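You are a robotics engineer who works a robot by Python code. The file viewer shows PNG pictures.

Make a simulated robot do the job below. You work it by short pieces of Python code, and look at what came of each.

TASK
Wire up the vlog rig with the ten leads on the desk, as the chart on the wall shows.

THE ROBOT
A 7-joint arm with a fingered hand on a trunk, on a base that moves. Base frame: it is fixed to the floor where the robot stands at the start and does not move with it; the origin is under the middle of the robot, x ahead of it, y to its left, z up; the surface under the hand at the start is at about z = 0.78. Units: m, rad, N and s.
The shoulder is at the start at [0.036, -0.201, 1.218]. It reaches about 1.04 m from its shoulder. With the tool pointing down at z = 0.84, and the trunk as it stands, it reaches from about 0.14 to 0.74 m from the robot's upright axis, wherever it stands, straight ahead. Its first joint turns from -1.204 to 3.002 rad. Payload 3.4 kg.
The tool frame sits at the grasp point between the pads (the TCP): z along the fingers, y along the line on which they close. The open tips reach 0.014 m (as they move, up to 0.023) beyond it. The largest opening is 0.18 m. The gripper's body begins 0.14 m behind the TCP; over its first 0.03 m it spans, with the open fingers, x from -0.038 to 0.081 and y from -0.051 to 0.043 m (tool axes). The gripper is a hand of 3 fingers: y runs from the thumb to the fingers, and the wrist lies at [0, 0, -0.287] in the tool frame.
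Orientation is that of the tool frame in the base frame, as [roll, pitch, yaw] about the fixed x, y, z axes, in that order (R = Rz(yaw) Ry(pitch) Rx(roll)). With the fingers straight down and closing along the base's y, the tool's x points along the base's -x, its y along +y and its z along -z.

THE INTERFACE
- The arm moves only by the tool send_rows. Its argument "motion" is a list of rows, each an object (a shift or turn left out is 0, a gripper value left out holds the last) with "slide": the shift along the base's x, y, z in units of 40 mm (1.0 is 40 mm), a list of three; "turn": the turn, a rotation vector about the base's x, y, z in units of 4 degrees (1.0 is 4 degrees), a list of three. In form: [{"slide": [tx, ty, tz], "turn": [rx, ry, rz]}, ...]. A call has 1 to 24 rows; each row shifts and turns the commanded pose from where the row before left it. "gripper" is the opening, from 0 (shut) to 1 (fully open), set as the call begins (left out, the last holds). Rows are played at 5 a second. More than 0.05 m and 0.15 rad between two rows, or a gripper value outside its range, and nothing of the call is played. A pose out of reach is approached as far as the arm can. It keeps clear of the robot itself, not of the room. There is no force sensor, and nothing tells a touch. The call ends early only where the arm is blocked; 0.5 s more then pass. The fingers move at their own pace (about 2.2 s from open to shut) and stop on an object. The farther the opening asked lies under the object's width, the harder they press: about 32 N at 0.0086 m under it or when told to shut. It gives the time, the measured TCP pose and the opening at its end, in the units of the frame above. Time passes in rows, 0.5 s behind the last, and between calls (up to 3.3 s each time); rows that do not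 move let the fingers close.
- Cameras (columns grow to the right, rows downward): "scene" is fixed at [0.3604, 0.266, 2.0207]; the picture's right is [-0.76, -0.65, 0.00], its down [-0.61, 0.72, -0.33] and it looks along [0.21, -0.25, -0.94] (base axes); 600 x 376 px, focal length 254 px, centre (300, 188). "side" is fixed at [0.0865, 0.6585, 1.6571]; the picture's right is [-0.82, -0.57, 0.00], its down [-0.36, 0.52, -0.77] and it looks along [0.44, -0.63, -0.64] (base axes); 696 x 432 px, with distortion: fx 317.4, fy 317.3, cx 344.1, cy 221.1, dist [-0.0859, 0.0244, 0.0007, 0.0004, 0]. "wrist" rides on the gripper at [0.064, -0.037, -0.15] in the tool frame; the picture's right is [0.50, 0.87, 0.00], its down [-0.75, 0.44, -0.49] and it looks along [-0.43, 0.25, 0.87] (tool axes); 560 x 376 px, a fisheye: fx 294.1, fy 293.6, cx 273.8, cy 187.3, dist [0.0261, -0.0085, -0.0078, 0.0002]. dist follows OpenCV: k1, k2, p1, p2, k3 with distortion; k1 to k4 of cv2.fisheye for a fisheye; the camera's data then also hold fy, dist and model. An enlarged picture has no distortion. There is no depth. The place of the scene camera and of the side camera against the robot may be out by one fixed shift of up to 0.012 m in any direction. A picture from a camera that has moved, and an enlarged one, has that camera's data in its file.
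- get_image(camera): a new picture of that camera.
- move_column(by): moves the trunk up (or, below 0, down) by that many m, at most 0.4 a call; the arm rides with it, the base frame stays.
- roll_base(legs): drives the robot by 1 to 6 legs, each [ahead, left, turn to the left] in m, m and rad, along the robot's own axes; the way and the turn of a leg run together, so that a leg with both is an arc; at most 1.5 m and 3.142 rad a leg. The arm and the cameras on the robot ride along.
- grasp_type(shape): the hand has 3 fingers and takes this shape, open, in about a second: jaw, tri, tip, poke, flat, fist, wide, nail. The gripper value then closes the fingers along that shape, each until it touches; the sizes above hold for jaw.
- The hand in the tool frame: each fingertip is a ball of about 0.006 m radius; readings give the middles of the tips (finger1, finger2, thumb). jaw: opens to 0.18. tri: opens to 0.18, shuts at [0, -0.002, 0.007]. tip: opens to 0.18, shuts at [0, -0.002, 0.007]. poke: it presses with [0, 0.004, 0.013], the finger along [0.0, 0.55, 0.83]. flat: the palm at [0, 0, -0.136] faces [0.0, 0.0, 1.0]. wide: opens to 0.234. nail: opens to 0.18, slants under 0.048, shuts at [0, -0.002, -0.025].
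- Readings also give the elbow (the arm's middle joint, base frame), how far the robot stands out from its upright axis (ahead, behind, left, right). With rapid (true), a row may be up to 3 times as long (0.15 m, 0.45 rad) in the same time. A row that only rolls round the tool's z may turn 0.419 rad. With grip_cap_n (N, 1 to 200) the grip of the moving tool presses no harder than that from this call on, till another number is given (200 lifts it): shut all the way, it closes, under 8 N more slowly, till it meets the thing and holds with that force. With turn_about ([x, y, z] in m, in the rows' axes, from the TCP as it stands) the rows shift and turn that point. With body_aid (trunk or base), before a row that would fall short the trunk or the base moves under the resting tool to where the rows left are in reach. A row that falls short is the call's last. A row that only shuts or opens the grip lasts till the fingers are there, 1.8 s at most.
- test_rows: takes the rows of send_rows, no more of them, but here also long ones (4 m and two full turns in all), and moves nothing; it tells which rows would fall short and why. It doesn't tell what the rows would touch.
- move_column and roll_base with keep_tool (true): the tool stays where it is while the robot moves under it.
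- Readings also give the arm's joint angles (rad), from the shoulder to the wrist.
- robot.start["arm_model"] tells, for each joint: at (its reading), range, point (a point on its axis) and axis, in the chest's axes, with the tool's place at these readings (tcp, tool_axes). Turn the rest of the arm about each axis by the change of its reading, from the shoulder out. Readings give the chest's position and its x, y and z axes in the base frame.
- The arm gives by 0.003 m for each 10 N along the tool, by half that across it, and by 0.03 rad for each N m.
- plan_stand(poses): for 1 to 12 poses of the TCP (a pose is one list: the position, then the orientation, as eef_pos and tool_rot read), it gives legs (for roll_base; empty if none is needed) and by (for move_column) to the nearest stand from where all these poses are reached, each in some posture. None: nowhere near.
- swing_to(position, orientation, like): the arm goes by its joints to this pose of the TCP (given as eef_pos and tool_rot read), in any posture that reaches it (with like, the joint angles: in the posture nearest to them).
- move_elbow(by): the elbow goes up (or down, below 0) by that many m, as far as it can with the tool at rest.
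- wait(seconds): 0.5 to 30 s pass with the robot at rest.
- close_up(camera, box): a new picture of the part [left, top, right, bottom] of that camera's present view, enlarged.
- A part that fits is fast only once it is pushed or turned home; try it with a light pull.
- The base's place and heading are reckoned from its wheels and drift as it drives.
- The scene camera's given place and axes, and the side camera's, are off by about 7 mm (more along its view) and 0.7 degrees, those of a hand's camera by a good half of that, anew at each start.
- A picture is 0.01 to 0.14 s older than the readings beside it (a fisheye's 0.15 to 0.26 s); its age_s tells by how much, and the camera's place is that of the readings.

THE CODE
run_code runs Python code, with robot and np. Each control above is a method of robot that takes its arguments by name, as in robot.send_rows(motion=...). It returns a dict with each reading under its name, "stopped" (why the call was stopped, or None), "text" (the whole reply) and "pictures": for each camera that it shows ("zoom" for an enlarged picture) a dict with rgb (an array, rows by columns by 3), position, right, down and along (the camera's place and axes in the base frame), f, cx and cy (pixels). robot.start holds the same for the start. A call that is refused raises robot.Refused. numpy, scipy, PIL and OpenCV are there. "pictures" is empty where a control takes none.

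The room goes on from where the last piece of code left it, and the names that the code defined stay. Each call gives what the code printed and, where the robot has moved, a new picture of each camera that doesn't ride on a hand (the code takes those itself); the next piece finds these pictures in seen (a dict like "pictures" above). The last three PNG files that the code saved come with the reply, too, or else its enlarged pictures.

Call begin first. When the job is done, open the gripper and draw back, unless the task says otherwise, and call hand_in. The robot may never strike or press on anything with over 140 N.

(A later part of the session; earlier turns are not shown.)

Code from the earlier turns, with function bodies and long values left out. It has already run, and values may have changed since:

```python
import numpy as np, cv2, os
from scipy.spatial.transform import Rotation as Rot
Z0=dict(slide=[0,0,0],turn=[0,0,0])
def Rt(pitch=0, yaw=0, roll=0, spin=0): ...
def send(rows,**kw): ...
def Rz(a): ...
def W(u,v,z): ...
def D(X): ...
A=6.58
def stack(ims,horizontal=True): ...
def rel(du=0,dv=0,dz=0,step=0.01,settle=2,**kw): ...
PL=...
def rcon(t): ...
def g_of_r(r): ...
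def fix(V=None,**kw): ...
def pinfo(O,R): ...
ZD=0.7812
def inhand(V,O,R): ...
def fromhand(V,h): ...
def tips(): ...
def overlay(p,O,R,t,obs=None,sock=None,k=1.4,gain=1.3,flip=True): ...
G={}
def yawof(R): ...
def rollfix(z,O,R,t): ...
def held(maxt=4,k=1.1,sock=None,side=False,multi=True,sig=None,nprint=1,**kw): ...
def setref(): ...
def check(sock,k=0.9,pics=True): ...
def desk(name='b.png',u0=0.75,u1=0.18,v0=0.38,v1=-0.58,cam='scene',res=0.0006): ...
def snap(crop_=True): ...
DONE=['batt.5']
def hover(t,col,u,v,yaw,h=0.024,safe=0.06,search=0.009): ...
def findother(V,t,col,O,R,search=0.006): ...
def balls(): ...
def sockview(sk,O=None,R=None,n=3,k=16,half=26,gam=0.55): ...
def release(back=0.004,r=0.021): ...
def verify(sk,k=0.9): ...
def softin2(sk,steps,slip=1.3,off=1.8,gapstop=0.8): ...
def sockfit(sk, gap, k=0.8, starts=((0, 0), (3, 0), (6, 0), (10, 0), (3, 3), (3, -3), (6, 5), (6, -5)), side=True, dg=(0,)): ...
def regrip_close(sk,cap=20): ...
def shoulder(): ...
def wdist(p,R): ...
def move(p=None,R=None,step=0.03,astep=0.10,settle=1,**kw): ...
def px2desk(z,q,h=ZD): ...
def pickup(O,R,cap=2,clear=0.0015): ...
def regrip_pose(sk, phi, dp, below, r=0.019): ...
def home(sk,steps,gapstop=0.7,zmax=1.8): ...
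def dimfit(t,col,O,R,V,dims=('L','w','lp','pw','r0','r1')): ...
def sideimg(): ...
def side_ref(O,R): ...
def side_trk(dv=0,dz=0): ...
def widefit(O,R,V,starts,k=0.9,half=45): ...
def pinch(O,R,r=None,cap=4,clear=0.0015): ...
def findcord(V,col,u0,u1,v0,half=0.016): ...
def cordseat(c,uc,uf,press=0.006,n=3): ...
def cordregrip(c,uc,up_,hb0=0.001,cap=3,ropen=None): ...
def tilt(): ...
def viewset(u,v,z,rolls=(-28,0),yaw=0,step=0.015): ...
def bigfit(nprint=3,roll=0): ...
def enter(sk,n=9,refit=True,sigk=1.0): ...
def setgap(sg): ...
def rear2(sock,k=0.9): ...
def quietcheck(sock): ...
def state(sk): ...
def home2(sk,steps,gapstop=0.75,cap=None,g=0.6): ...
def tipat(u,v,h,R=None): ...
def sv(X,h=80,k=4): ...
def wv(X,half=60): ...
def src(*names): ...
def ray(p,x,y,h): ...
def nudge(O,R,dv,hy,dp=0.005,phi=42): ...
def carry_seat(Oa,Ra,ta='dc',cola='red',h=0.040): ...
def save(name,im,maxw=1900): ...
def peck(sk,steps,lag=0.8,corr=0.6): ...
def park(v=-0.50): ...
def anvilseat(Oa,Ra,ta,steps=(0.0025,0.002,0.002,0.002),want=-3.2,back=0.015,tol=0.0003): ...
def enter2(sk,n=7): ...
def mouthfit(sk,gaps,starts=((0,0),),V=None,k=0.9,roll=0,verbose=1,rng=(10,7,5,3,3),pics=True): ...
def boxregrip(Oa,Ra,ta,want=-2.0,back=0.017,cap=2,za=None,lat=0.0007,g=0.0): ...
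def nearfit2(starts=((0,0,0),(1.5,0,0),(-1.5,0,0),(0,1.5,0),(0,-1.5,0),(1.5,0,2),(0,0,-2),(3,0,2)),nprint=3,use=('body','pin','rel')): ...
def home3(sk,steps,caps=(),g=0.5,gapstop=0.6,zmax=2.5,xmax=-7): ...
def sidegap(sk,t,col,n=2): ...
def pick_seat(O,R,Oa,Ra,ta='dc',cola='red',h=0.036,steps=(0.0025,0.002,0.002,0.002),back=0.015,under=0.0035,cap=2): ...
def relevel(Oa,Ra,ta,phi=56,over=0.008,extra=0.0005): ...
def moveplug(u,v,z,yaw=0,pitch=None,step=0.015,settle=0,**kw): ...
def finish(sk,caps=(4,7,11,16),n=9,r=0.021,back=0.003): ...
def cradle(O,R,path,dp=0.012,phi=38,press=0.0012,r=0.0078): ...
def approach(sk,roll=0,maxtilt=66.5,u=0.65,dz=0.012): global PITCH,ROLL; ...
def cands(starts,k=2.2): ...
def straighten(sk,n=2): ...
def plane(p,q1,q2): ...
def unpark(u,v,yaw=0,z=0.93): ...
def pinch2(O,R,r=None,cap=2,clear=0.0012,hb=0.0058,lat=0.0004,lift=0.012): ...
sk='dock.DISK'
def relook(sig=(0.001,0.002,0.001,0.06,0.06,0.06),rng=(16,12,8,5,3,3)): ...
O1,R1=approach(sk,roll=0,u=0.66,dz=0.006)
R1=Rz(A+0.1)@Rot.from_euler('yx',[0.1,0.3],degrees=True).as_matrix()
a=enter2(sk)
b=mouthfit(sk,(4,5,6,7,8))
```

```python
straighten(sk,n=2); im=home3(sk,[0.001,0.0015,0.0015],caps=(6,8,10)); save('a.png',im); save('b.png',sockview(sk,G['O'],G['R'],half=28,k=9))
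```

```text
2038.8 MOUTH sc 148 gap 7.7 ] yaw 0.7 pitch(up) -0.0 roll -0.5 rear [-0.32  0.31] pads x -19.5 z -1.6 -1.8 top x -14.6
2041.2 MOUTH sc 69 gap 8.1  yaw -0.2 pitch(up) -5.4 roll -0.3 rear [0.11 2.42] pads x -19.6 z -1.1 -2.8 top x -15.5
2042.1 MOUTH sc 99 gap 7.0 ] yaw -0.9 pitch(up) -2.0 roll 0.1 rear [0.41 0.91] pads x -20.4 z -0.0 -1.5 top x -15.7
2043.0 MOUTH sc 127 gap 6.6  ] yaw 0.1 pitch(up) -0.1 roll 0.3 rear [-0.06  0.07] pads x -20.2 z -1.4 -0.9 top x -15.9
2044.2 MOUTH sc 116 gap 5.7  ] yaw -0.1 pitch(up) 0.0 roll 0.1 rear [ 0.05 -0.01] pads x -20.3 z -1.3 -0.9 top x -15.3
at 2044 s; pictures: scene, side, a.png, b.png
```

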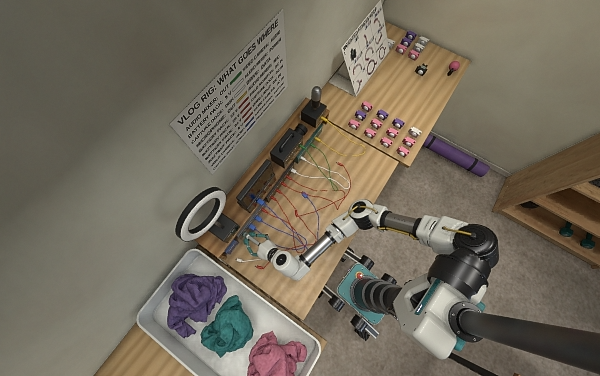

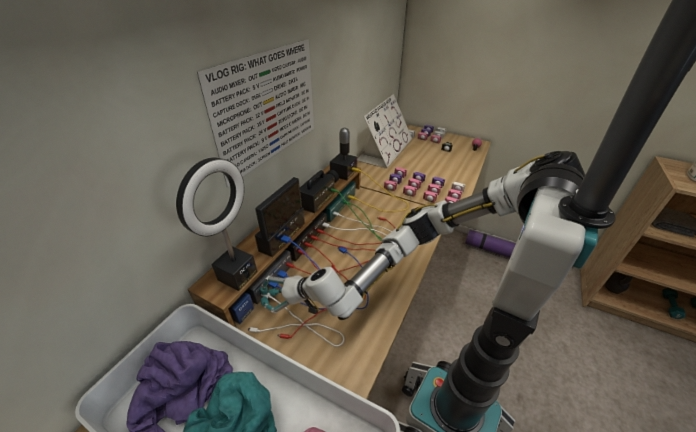

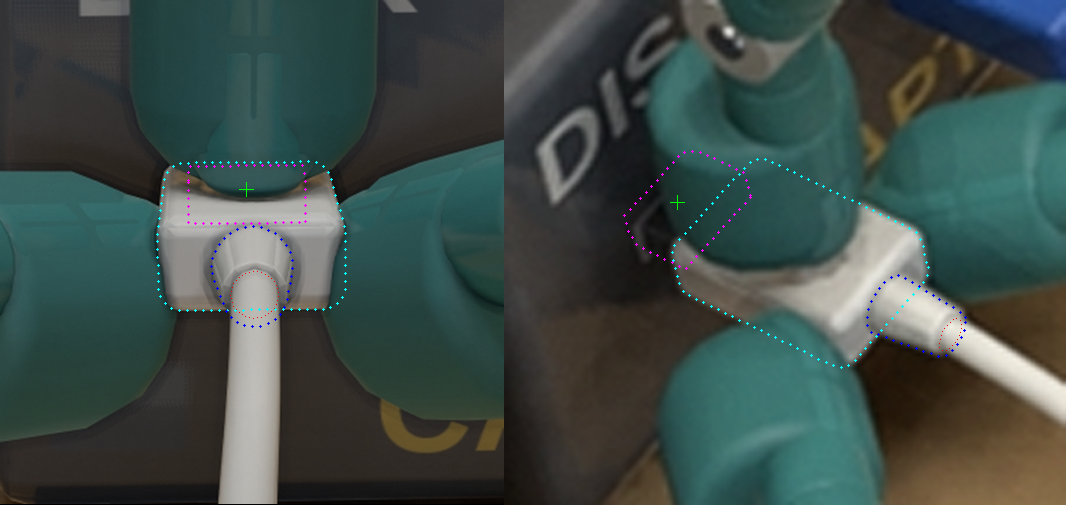

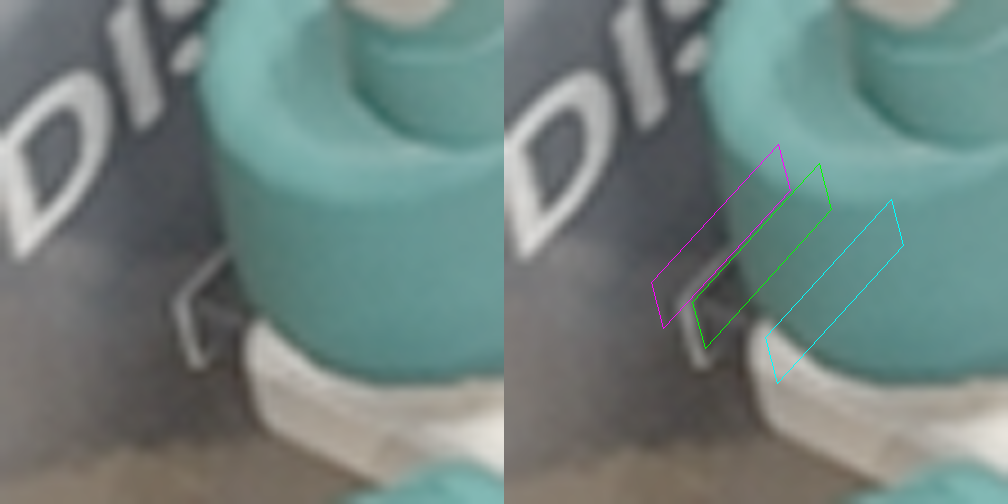

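```python
im=home3(sk,[0.0015]*7,caps=(12,14)); save('a.png',im)
```

```text
2045.6 MOUTH sc 100 gap 5.7 ] yaw -1.1 pitch(up) -1.1 roll 0.2 rear [0.51 0.49] pads x -19.6 z -0.2 0.2 top x -15.7
2046.5 MOUTH sc 109 gap 5.6 ] yaw -0.9 pitch(up) -0.8 roll 0.0 rear [0.4  0.37] pads x -19.4 z -0.1 0.2 top x -15.5
2047.6 MOUTH sc 110 gap 4.9 ] yaw -0.9 pitch(up) -2.0 roll 0.3 rear [0.43 0.92] pads x -19.2 z -0.2 0.3 top x -15.5
2048.5 MOUTH sc 104 gap 4.5 ] yaw -0.9 pitch(up) -0.3 roll 0.3 rear [0.43 0.12] pads x -18.9 z -0.2 0.2 top x -14.9
2050.0 MOUTH sc 115 gap 4.1  ] yaw -0.5 pitch(up) 0.6 roll 0.3 rear [ 0.25 -0.29] pads x -18.8 z -0.1 0.3 top x -14.7
2051.5 MOUTH sc 112 gap 0.8 ] yaw -0.4 pitch(up) -1.4 roll 0.9 rear [0.2  0.65] pads x -19.0 z 0.2 -0.0 top x -13.8
2053.0 MOUTH sc 97 gap -0.1 ] yaw -0.1 pitch(up) -0.7 roll 0.7 rear [0.04 0.3 ] pads x -19.7 z -0.7 0.1 top x -13.8
at 2053 s; pictures: scene, side, a.png
```

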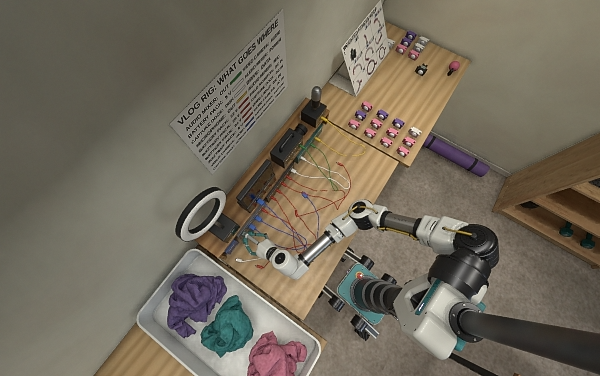

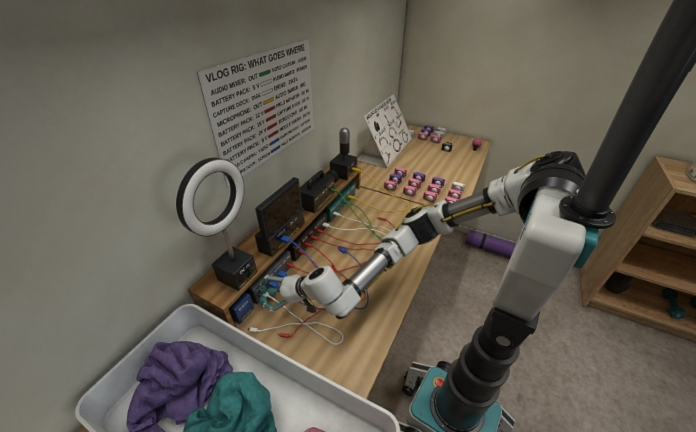

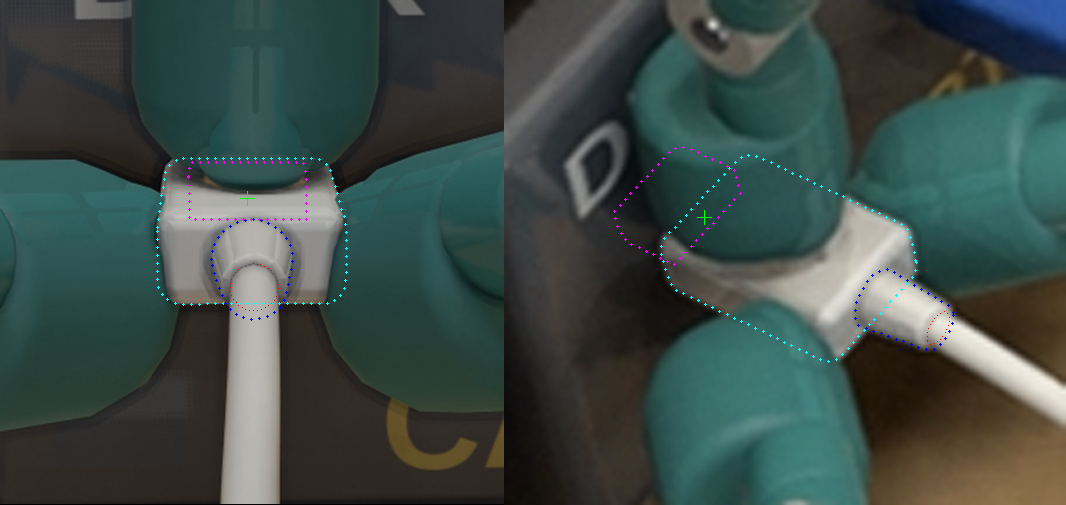

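```python
release(back=0.005,r=0.0188); im2=verify(sk); save('a.png',im2)
```

```text
VERIFY sc 287 O [703.3 203.9 816.6] yaw -0.1 pitch(up) 0.9 roll 0.5 gap 0.8 [(283, np.float64(0.7)), (278, np.float64(0.8))]
at 2059 s; pictures: scene, side, a.png
```

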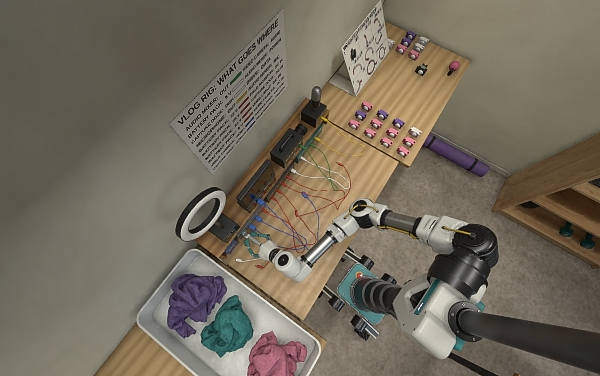

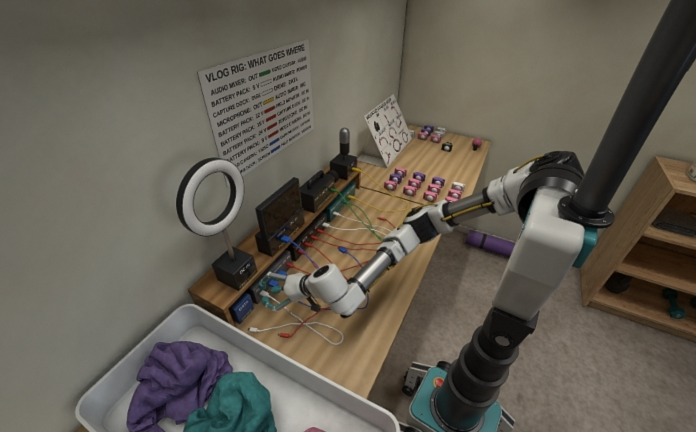

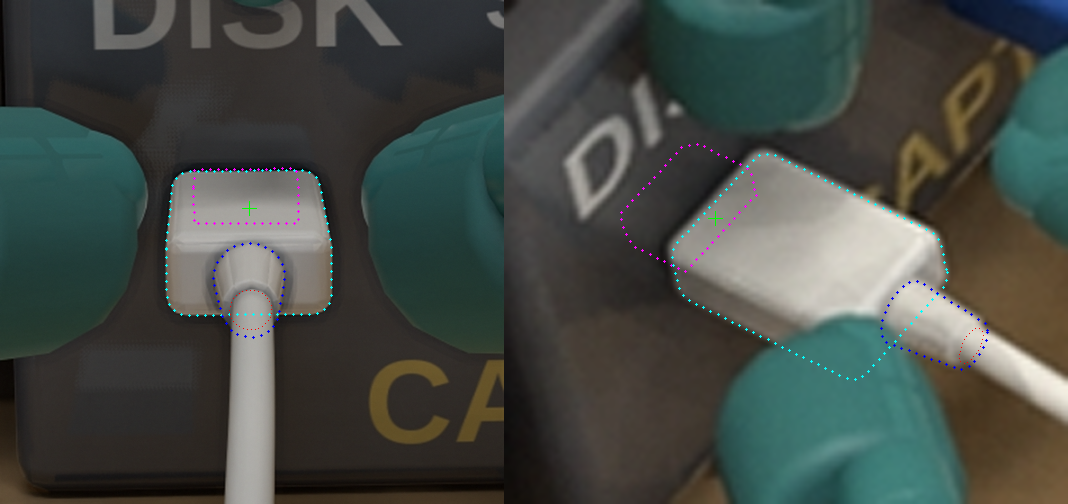

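```python
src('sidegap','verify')
rel(du=-0.02,dz=0.03,settle=0); move(W(0.58,0.17,0.95),Rt(55,A,0,30),settle=3)
r=sidegap(sk,'usba','white'); r2=sidegap('batt.5','usba','white'); save('a.png',stack([r,r2]) if r is not None and hasattr(r,'shape') else np.zeros((10,10,3),np.uint8)); desk('b.png',v1=0.0,res=0.0004)
```

```text
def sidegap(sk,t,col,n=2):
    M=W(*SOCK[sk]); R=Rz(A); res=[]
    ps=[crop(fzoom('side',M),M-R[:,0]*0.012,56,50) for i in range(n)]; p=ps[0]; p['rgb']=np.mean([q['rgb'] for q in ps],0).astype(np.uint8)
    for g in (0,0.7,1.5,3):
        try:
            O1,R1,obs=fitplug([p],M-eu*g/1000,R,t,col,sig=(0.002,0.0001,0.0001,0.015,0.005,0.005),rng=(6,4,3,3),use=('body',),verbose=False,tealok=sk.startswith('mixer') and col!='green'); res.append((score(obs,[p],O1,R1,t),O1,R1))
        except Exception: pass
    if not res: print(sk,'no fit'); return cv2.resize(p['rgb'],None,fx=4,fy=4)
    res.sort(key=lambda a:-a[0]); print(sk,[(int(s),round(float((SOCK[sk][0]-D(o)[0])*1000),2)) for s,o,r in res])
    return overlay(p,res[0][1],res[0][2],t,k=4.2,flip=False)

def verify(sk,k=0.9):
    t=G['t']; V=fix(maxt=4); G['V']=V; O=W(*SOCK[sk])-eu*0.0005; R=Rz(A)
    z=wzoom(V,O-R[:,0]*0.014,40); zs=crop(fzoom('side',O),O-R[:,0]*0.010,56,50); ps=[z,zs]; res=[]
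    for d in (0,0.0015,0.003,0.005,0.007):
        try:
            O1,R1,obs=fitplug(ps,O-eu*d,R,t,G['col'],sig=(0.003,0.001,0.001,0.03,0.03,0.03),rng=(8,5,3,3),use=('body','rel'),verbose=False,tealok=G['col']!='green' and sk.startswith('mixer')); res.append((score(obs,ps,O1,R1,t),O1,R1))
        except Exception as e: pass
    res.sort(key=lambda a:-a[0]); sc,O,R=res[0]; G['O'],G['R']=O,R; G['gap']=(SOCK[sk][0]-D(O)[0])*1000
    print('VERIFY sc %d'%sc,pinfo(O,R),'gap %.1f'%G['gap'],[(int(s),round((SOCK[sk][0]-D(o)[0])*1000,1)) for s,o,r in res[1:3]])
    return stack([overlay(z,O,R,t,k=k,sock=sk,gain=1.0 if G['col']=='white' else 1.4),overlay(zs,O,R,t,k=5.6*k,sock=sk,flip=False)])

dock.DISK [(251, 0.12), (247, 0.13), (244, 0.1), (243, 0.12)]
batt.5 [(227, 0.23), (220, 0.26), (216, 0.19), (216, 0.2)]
at 2062 s; pictures: scene, side, a.png, b.png
```

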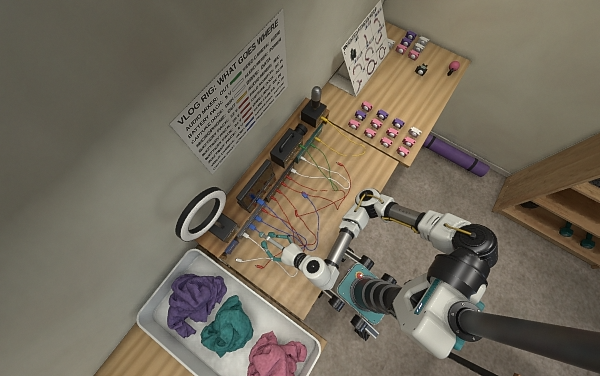

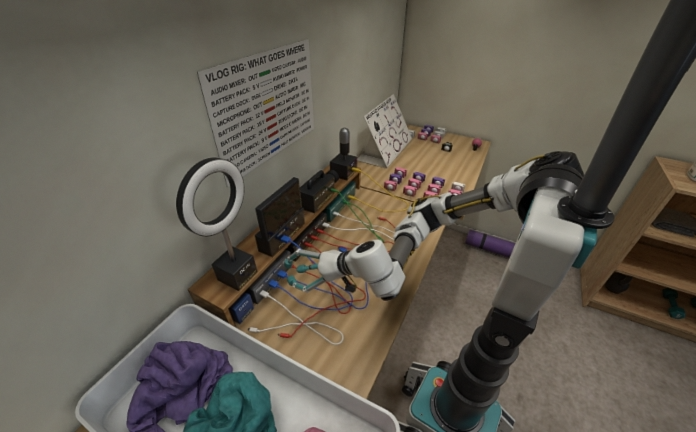

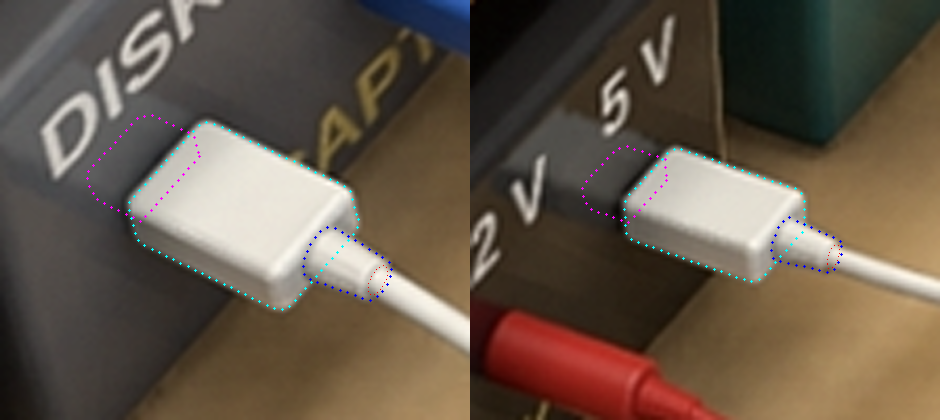

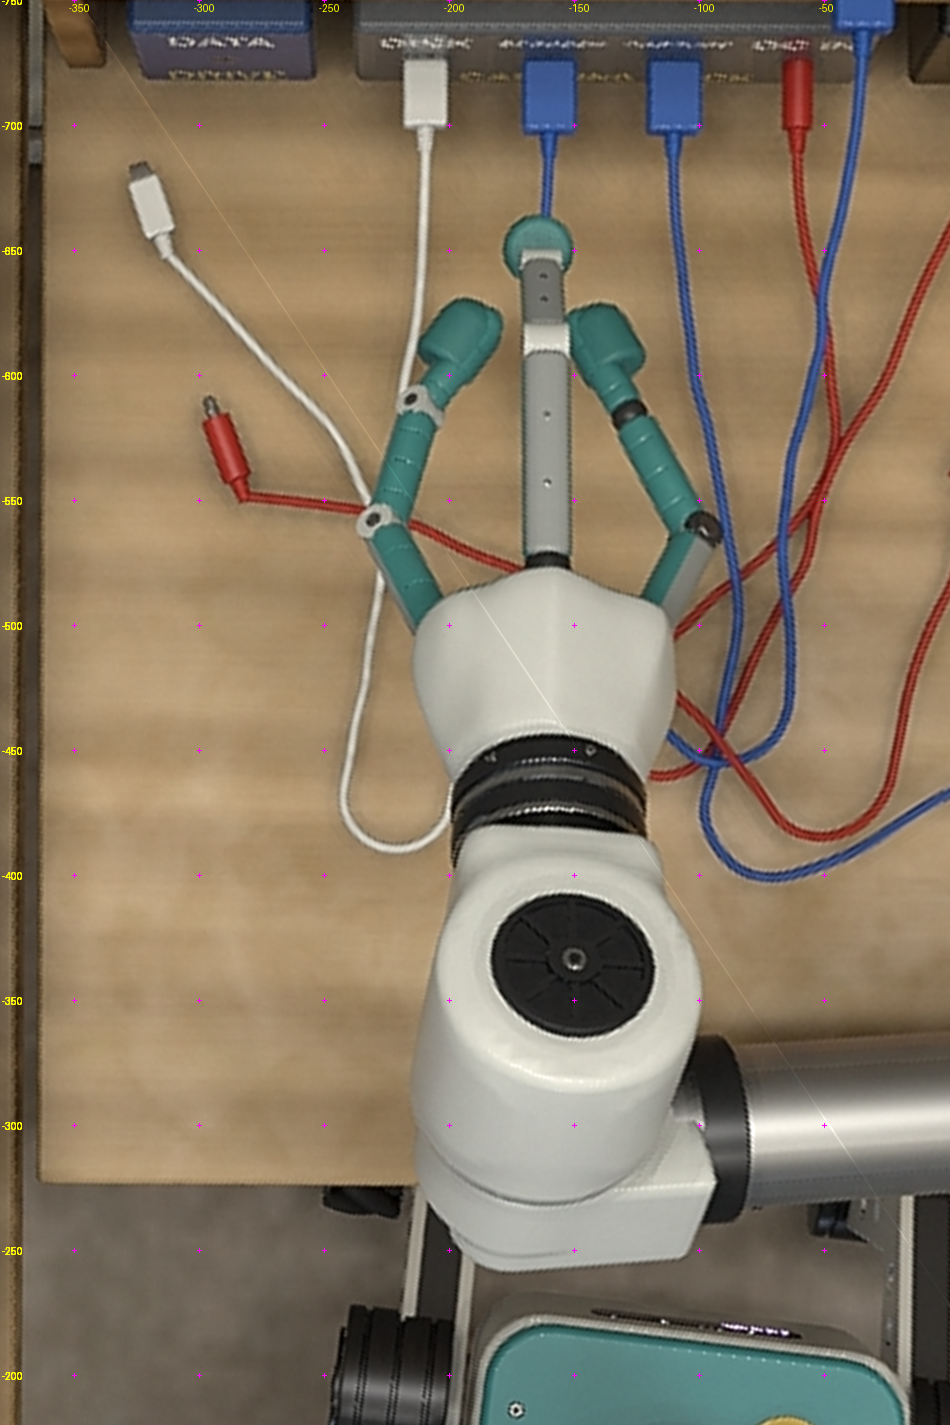

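```python
DONE.append(sk); sk='drive.DATA'
r=hover('dc','red',0.572,0.288,20,h=0.03); Oa,Ra=r[0].copy(),r[1].copy(); a=r[2]
r=hover('usbc','white',0.664,0.315,20,safe=0.04); O,R=r[0],r[1]; save('a.png',stack([a,r[2]]))
```

```text
coarse [567.6 285.2  20.4] -0.88
 fit 0body:134/139 0rel:48/48 sd [0.45 0.16 0.16 0.01 0.17 0.1 ]
O [569.  285.8 786.6] yaw 20.5 pitch(up) 0.3 roll -0.0
 coarse [662.6 314.7  18.6] -0.87
 fit 0body:140/140 0rel:33/42 sd [0.39 0.14 0.13 0.44 0.17 0.13]
O [664.3 315.2 784.4] yaw 18.4 pitch(up) -0.1 roll -0.0
at 2069 s; pictures: scene, side, a.png
```

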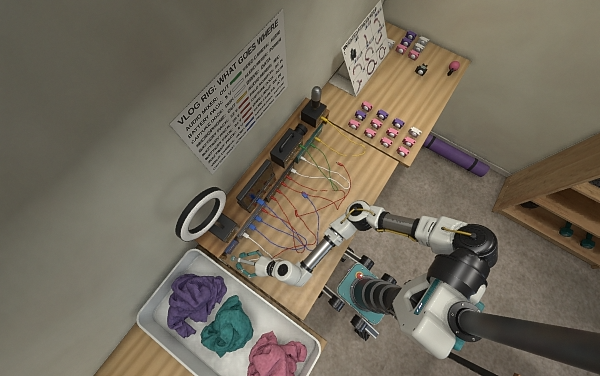

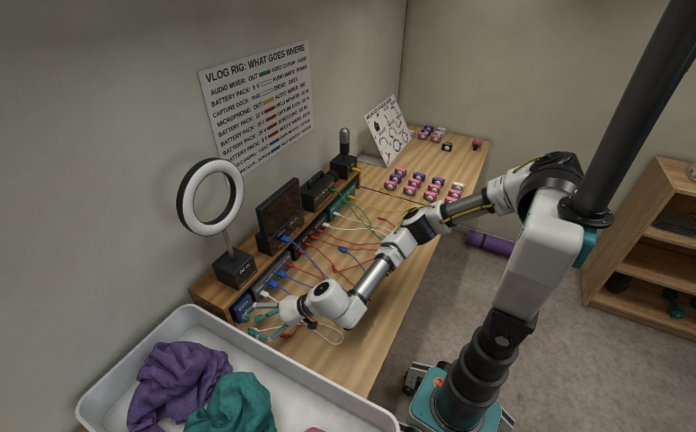

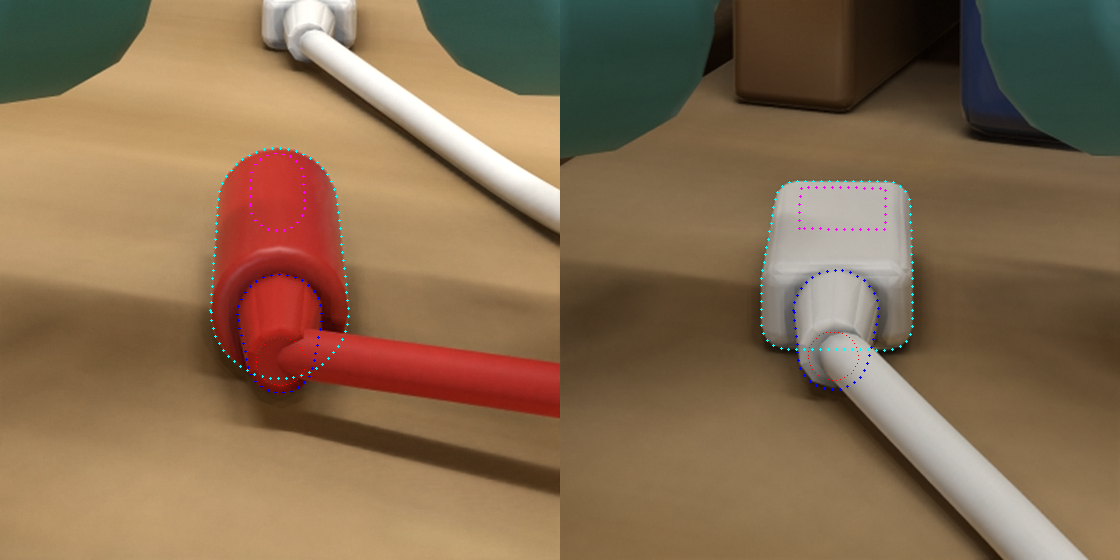

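```python
save('a.png',pinch2(O,R,lat=0.0002,r=rcon('usbc')-0.0033))
```

```text
servo [-0.13 -0.36 -0.15] [-0.14  0.22  0.09] 18
 servo [-1.   -0.25 -0.11] [-0.08  0.26  0.16] 17
 servo [ 0.27  0.06 -0.2 ] [-0.19 -0.34  0.13] 15
 down (array([0.48, 0.04, 0.35]), array([ 0.31, -0.16, -0.39])) [15.5 15.9 15. ]
 fit 0body:125/127 0rel:38/44 sd [0.4  0.14 0.08 0.41 0.15 0.14]
O [664.4 315.3 784.3] yaw 18.5 pitch(up) -0.2 roll 0.1
 fit 0body:63/64 0rel:39/45 sd [0.59 0.22 0.11 0.45 0.15 0.23]
balls in plug frame [[-17.8, 12.1, 2.8], [-7.8, -0.1, 19.3], [-19.2, -11.7, 2.8]]
[13.4 12.5 14.4] [ 0.49  0.22 -0.79]
2079.4 sc 132 O [664.7 315.5 796.3] yaw 18.0 pitch(up) -5.0 roll -2.1 [13.9 10.5 13.5] n 21
balls in plug frame [[-18.6, 12.6, 3.9], [-10.7, 0.0, 18.7], [-18.2, -11.6, 3.4]]
at 2079 s; pictures: scene, side, a.png
```

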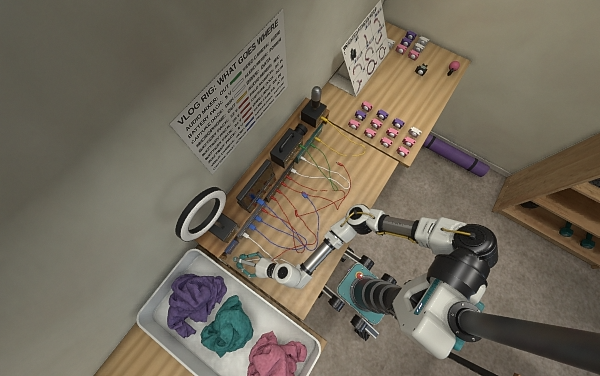

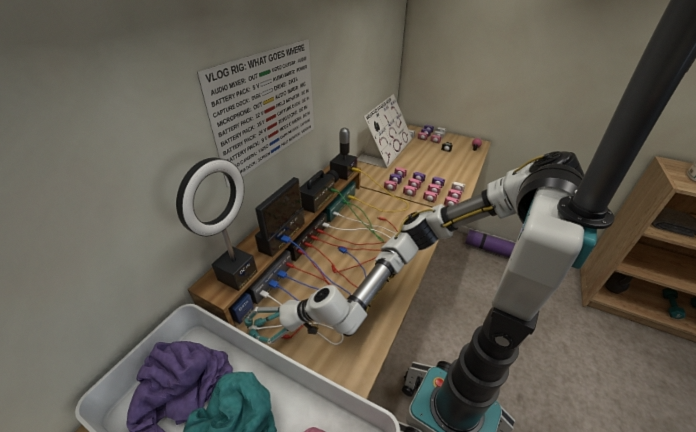

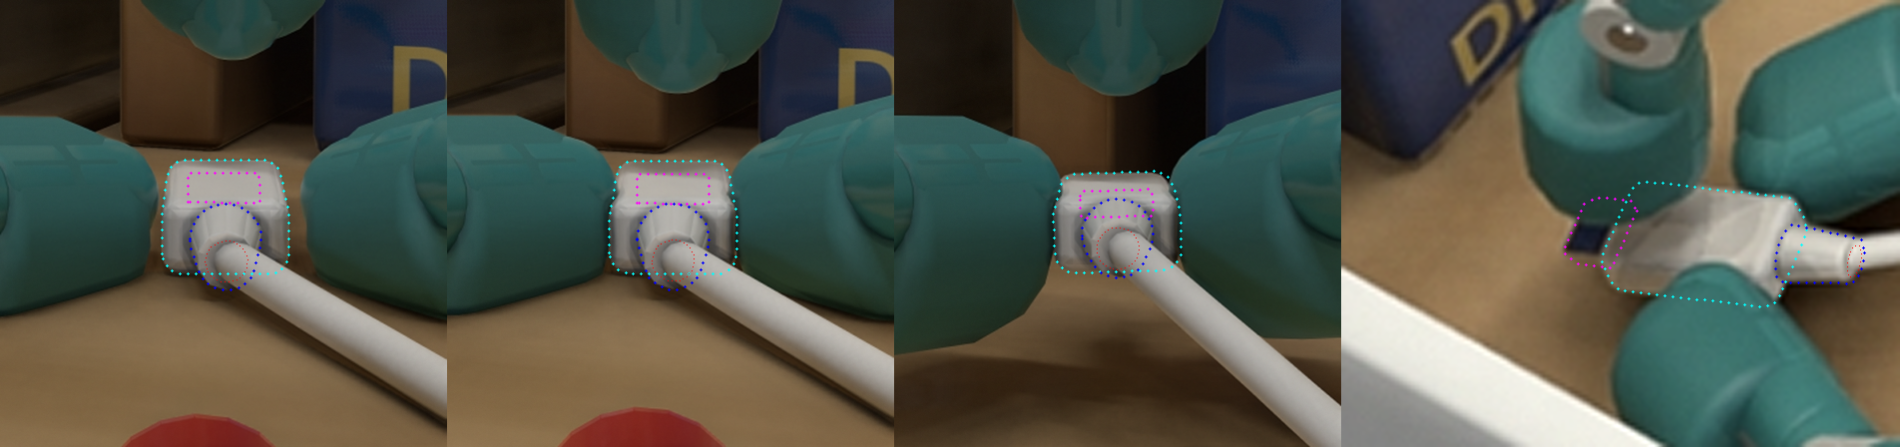

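```python
PITCH=-4
moveplug(0.655,0.312,ZD+0.026,18,step=0.004); moveplug(0.61,0.298,ZD+0.028,20,step=0.006,settle=1); print(tips())
moveplug(0.572,0.287,ZD+0.032,21,step=0.006,settle=3); print(tips()); PITCH=0
c=held(side=True,k=0.8); balls()
Oa2,Ra2,a=findother(G['V'],'dc','red',Oa,Ra,search=0.005); save('a.png',stack([c,cv2.resize(a,None,fx=0.8,fy=0.8)]))
```

```text
[14.5 10.5 11.7]
[13.7 10.5 11.7]
  roll weak 0.57
2084.9 sc 215 O [572.2 287.6 814.5] yaw 22.0 pitch(up) -4.7 roll 2.2 [13.7 10.5 11.7] n 44
balls in plug frame [[-17.4, 12.5, 3.8], [-10.5, -0.0, 18.1], [-17.6, -10.6, 3.9]]
 coarse [570.1 280.   20.4] -0.86
 fit 0body:101/103 0rel:31/34 sd [0.51 0.19 0.17 0.01 0.2  0.13]
O [570.7 280.3 786.9] yaw 20.4 pitch(up) 0.1 roll -0.0
at 2085 s; pictures: scene, side, a.png
```

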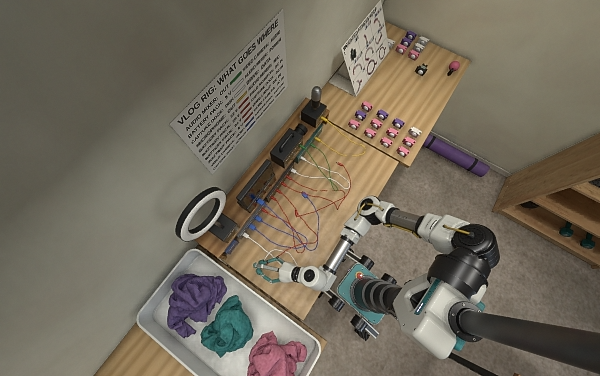

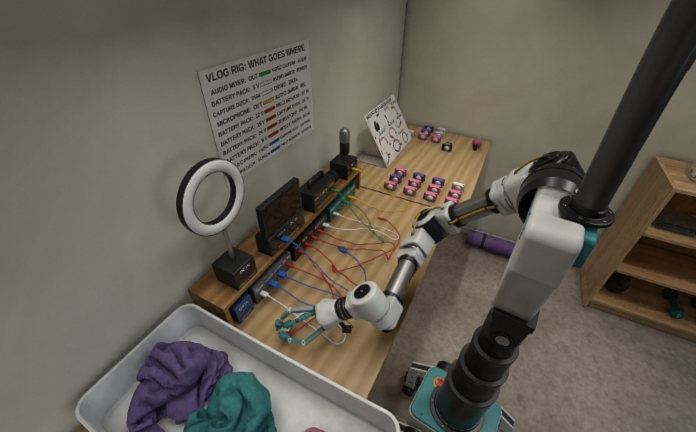

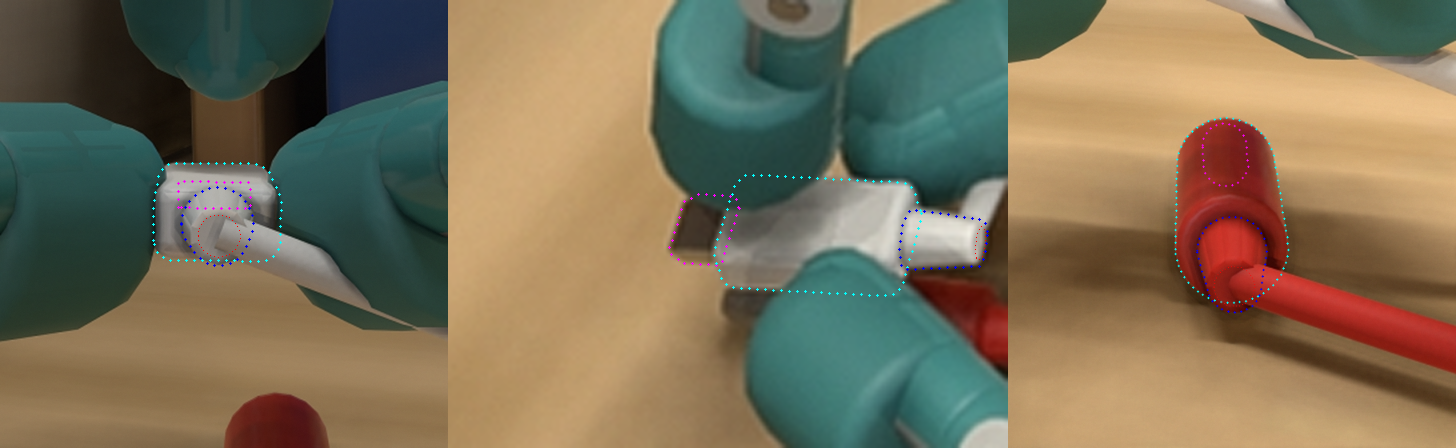

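```python
print(tilt()); 
# treat the plug as level in a hand tilted 56 deg (the anvil will level it)
V=G['V']; O,R=fromhand(V,G['H']); P_=O-R[:,0]*PL['usbc']['dp']
Rh=V['tR']; cur=np.degrees(np.arccos(-Rh[2,2])); print('hand tilt now',cur)
R_=Rz(A+yawof(R))@Rot.from_euler('y',-(cur-56),degrees=True).as_matrix(); G['H']=inhand(V,P_+R_[:,0]*PL['usbc']['dp'],R_); print(tilt()); balls()
c=anvilseat(Oa2,Ra2,'dc',steps=(0.002,0.002,0.002,0.002),want=-1.5,back=0.017); save('a.png',c)
```

```text
60.681094597406144
hand tilt now 55.96273200634069
55.999999004547725
balls in plug frame [[-17.0, 12.3, 4.1], [-9.1, -0.7, 17.4], [-17.3, -10.7, 3.4]]
  off anvil -0.24  h 1.57
2087.3 sides [13.7 11.7] top 10.5 z [6.9 6.  6.9] 0.0148
  hand sank 1.44 off anvil 0.70 pads at 2.8
2088.9 sides [13.7 11.7] top 10.5 z [6.9 6.  6.9] 0.0148
  hand sank 2.92 off anvil 0.60 pads at 1.7
2089.8 sides [13.5 11.7] top 10.5 z [6.8 6.  6.9] 0.0148
  hand sank 4.71 off anvil -0.32 pads at 0.2
2090.7 sides [14.  10.9] top 10.5 z [5.6 6.  7.6] 0.0145
  hand sank 6.80 off anvil -0.58 pads at -1.9
2092.7 sides [14.  10.9] top 10.5 z [5.6 6.  7.6] 0.0146
at 2094 s; pictures: scene, side, a.png
```

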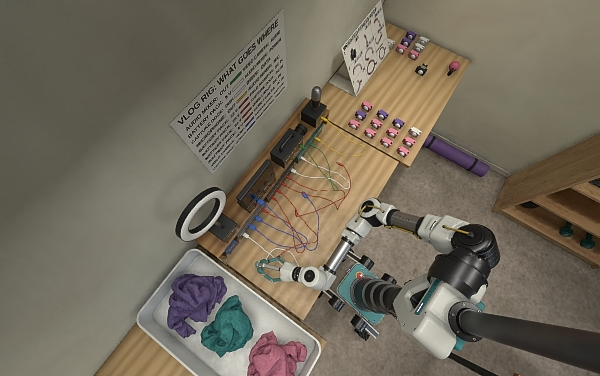

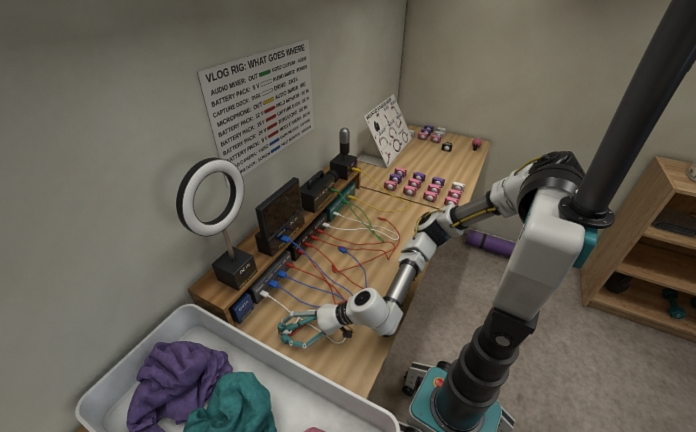

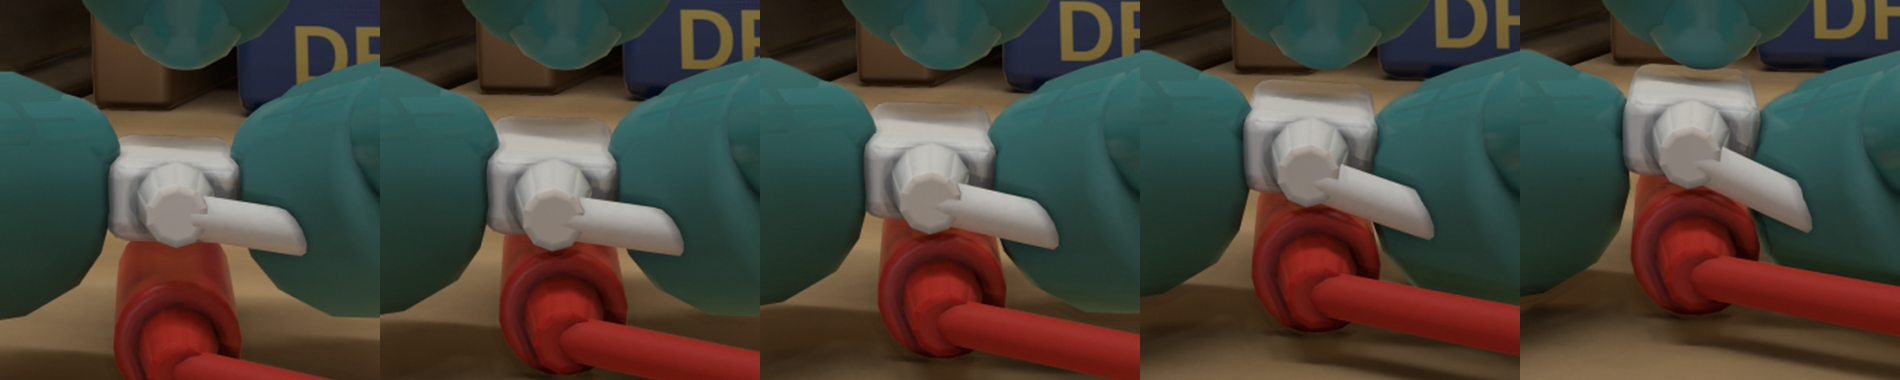

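```python
V=fix(maxt=4); G['O'],G['R']=fromhand(V,G['H']); a=relook(); print(tips()); save('a.png',stack([a,snap()]))
```

```text
fit 0body:30/33 0rel:44/51 sd [0.85 0.36 0.13 0.79 0.16 0.3 ]
O [572.1 280.6 795. ] yaw 20.3 pitch(up) -3.1 roll 4.7
balls in plug frame [[-17.4, 12.7, -1.3], [-9.5, 0.0, 11.9], [-16.4, -10.3, -2.1]]
[14.  10.5 10.9]
2092.7 sides [14.  10.9] top 10.5 z [5.6 6.  7.6] 0.0146
at 2095 s; pictures: a.png
```

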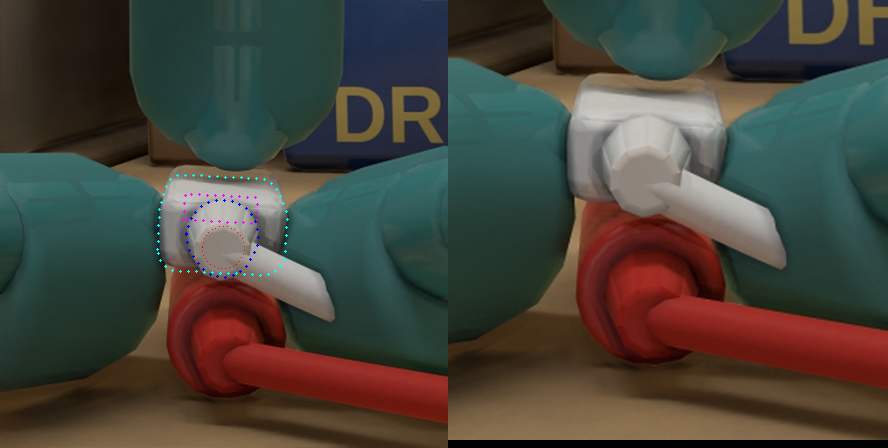

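```python
rel(dz=-0.001,step=0.001,settle=2); ims=[snap()]
send([Z0]*3,grip_cap_n=3)
for c in (3,4): send([Z0]*3,gripper=0.0,grip_cap_n=c)
ims.append(snap()); rel(dz=0.005,step=0.001,settle=2); ims.append(snap()); rel(dz=0.012,step=0.002,settle=2); ims.append(snap()); save('a.png',stack(ims))
c=held(side=True,k=0.9); balls(); save('b.png',c)
```

```text
2095.7 sides [14.  10.9] top 10.5 z [5.6 6.  7.6] 0.0146
2097.9 sides [12.5 11.5] top 8.5 z [6.3 4.8 6.5] 0.0149
2099.4 sides [13.3 12.1] top 6.9 z [7.1 4.5 6.4] 0.0117
2101.1 sides [13.3 12.1] top 6.9 z [7.1 4.5 6.4] 0.0117
2101.1 sc 188 O [573.9 280.5 808.7] yaw 19.0 pitch(up) -0.7 roll 4.9 [13.3  6.9 12.1] n 47
balls in plug frame [[-18.1, 12.6, -0.8], [-14.3, 0.1, 10.0], [-19.6, -10.9, -1.1]]
at 2101 s; pictures: scene, side, a.png, b.png
```

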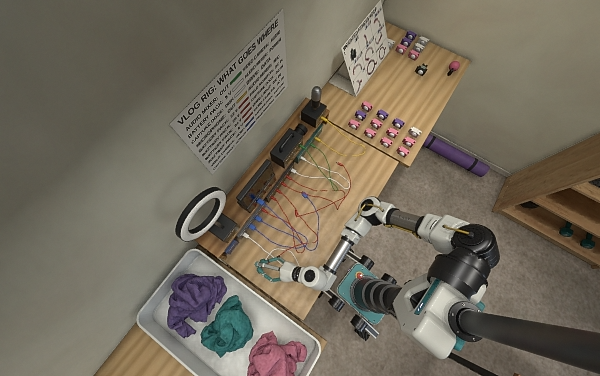

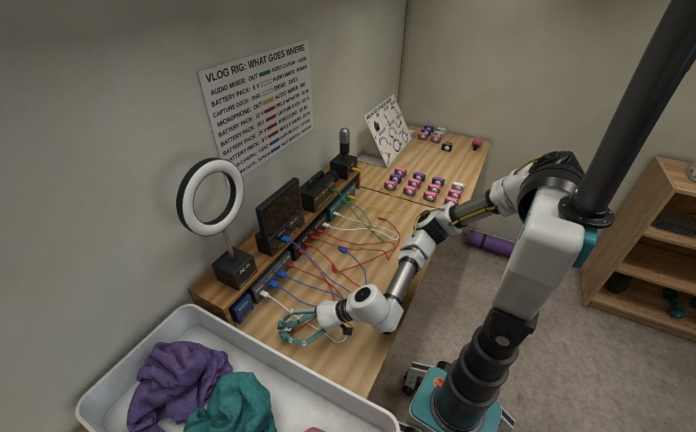

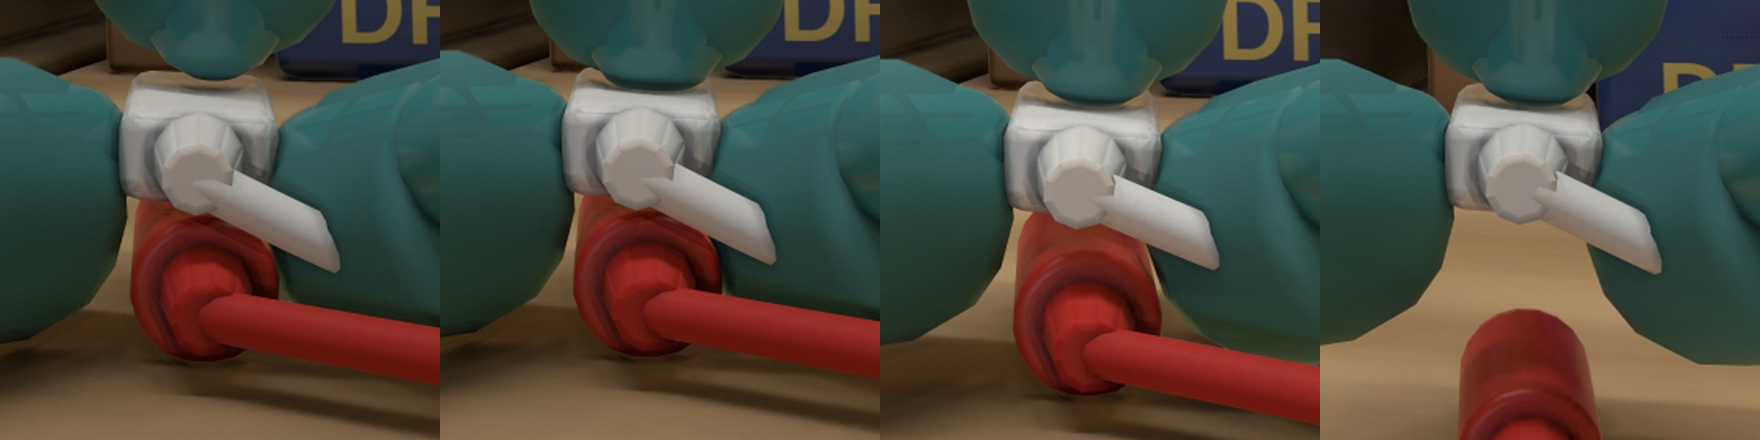

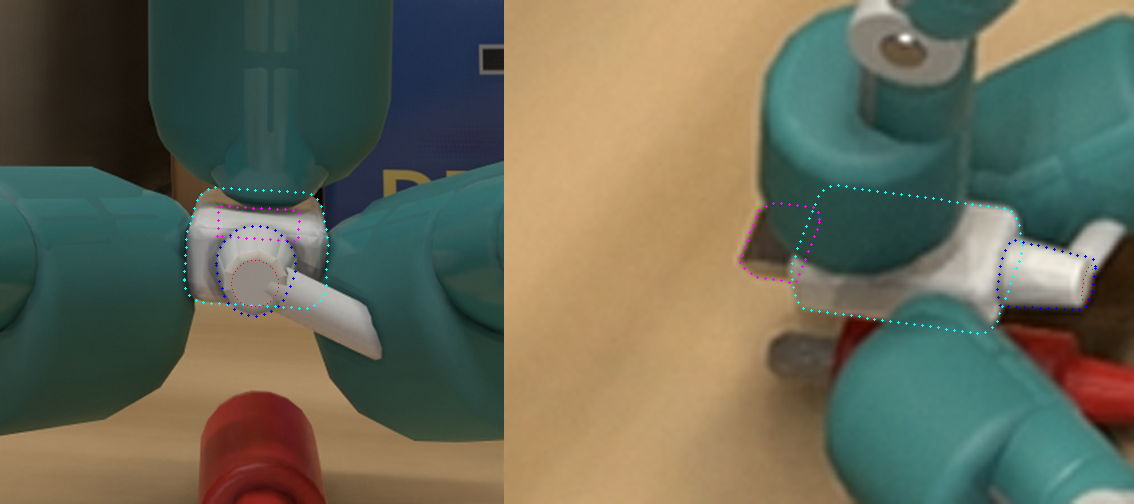

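```python
V=G['V']; Oa3,Ra3,a=findother(V,'dc','red',Oa2,Ra2,search=0.004)
t='usbc'; m=PL[t]; yaw=yawof(Ra3); ax=Rz(A+yaw)[:,0]; C=Oa3-ax*0.016; z=Oa3[2]+0.0059+m['h']/2; Od=D(C+ax*m['dp'])
# keep the hand upright: take the roll out of the in-hand model
O,R=fromhand(V,G['H']); G['H']=inhand(V,O,Rz(A+yawof(R))@Rot.from_euler('yx',[0.7,0],degrees=True).as_matrix())
moveplug(Od[0],Od[1],z+0.004,yaw,step=0.004,settle=3); fix(maxt=3); moveplug(Od[0],Od[1],z,yaw,step=0.002,settle=3); ims=[snap()]
send([Z0]*3,gripper=g_of_r(rcon(t)-0.0033),grip_cap_n=2); ims.append(snap())
V=fix(maxt=4); G['O'],G['R']=fromhand(V,G['H']); b=relook()
rel(dz=-0.0025,step=0.001,settle=3); ims.append(snap()); b=relook(); save('a.png',stack(ims+[b]))
```

```text
coarse [569.  279.3  20.6] -0.86
 fit 0body:95/99 0rel:37/37 sd [0.54 0.2  0.14 0.01 0.18 0.11]
O [571.1 280.3 786.6] yaw 20.7 pitch(up) 0.5 roll -0.0
2103.8 sides [13.3 12.1] top 7.3 z [7.1 6.2 6.4] 0.0116
2105.0 sides [12.9 12.8] top 11.4 z [7.8 7.7 8.4] 0.0105
 fit 0body:44/44 0rel:40/44 sd [0.66 0.26 0.09 0.62 0.18 0.19]
O [574.2 280.9 796.1] yaw 20.7 pitch(up) 0.1 roll -0.1
balls in plug frame [[-18.9, 12.0, -1.7], [-9.2, 0.2, 12.6], [-18.5, -10.2, -3.3]]
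2107.8 sides [12.  12.8] top 11.4 z [7.  7.7 8.3] 0.0105
 fit 0body:29/36 0rel:41/44 sd [0.8  0.35 0.11 0.82 0.16 0.31]
O [573.9 280.9 795. ] yaw 21.8 pitch(up) -2.3 roll 1.9
balls in plug frame [[-18.5, 11.4, -1.9], [-9.5, 0.3, 11.9], [-18.1, -10.7, -3.5]]
at 2108 s; pictures: scene, side, a.png
```

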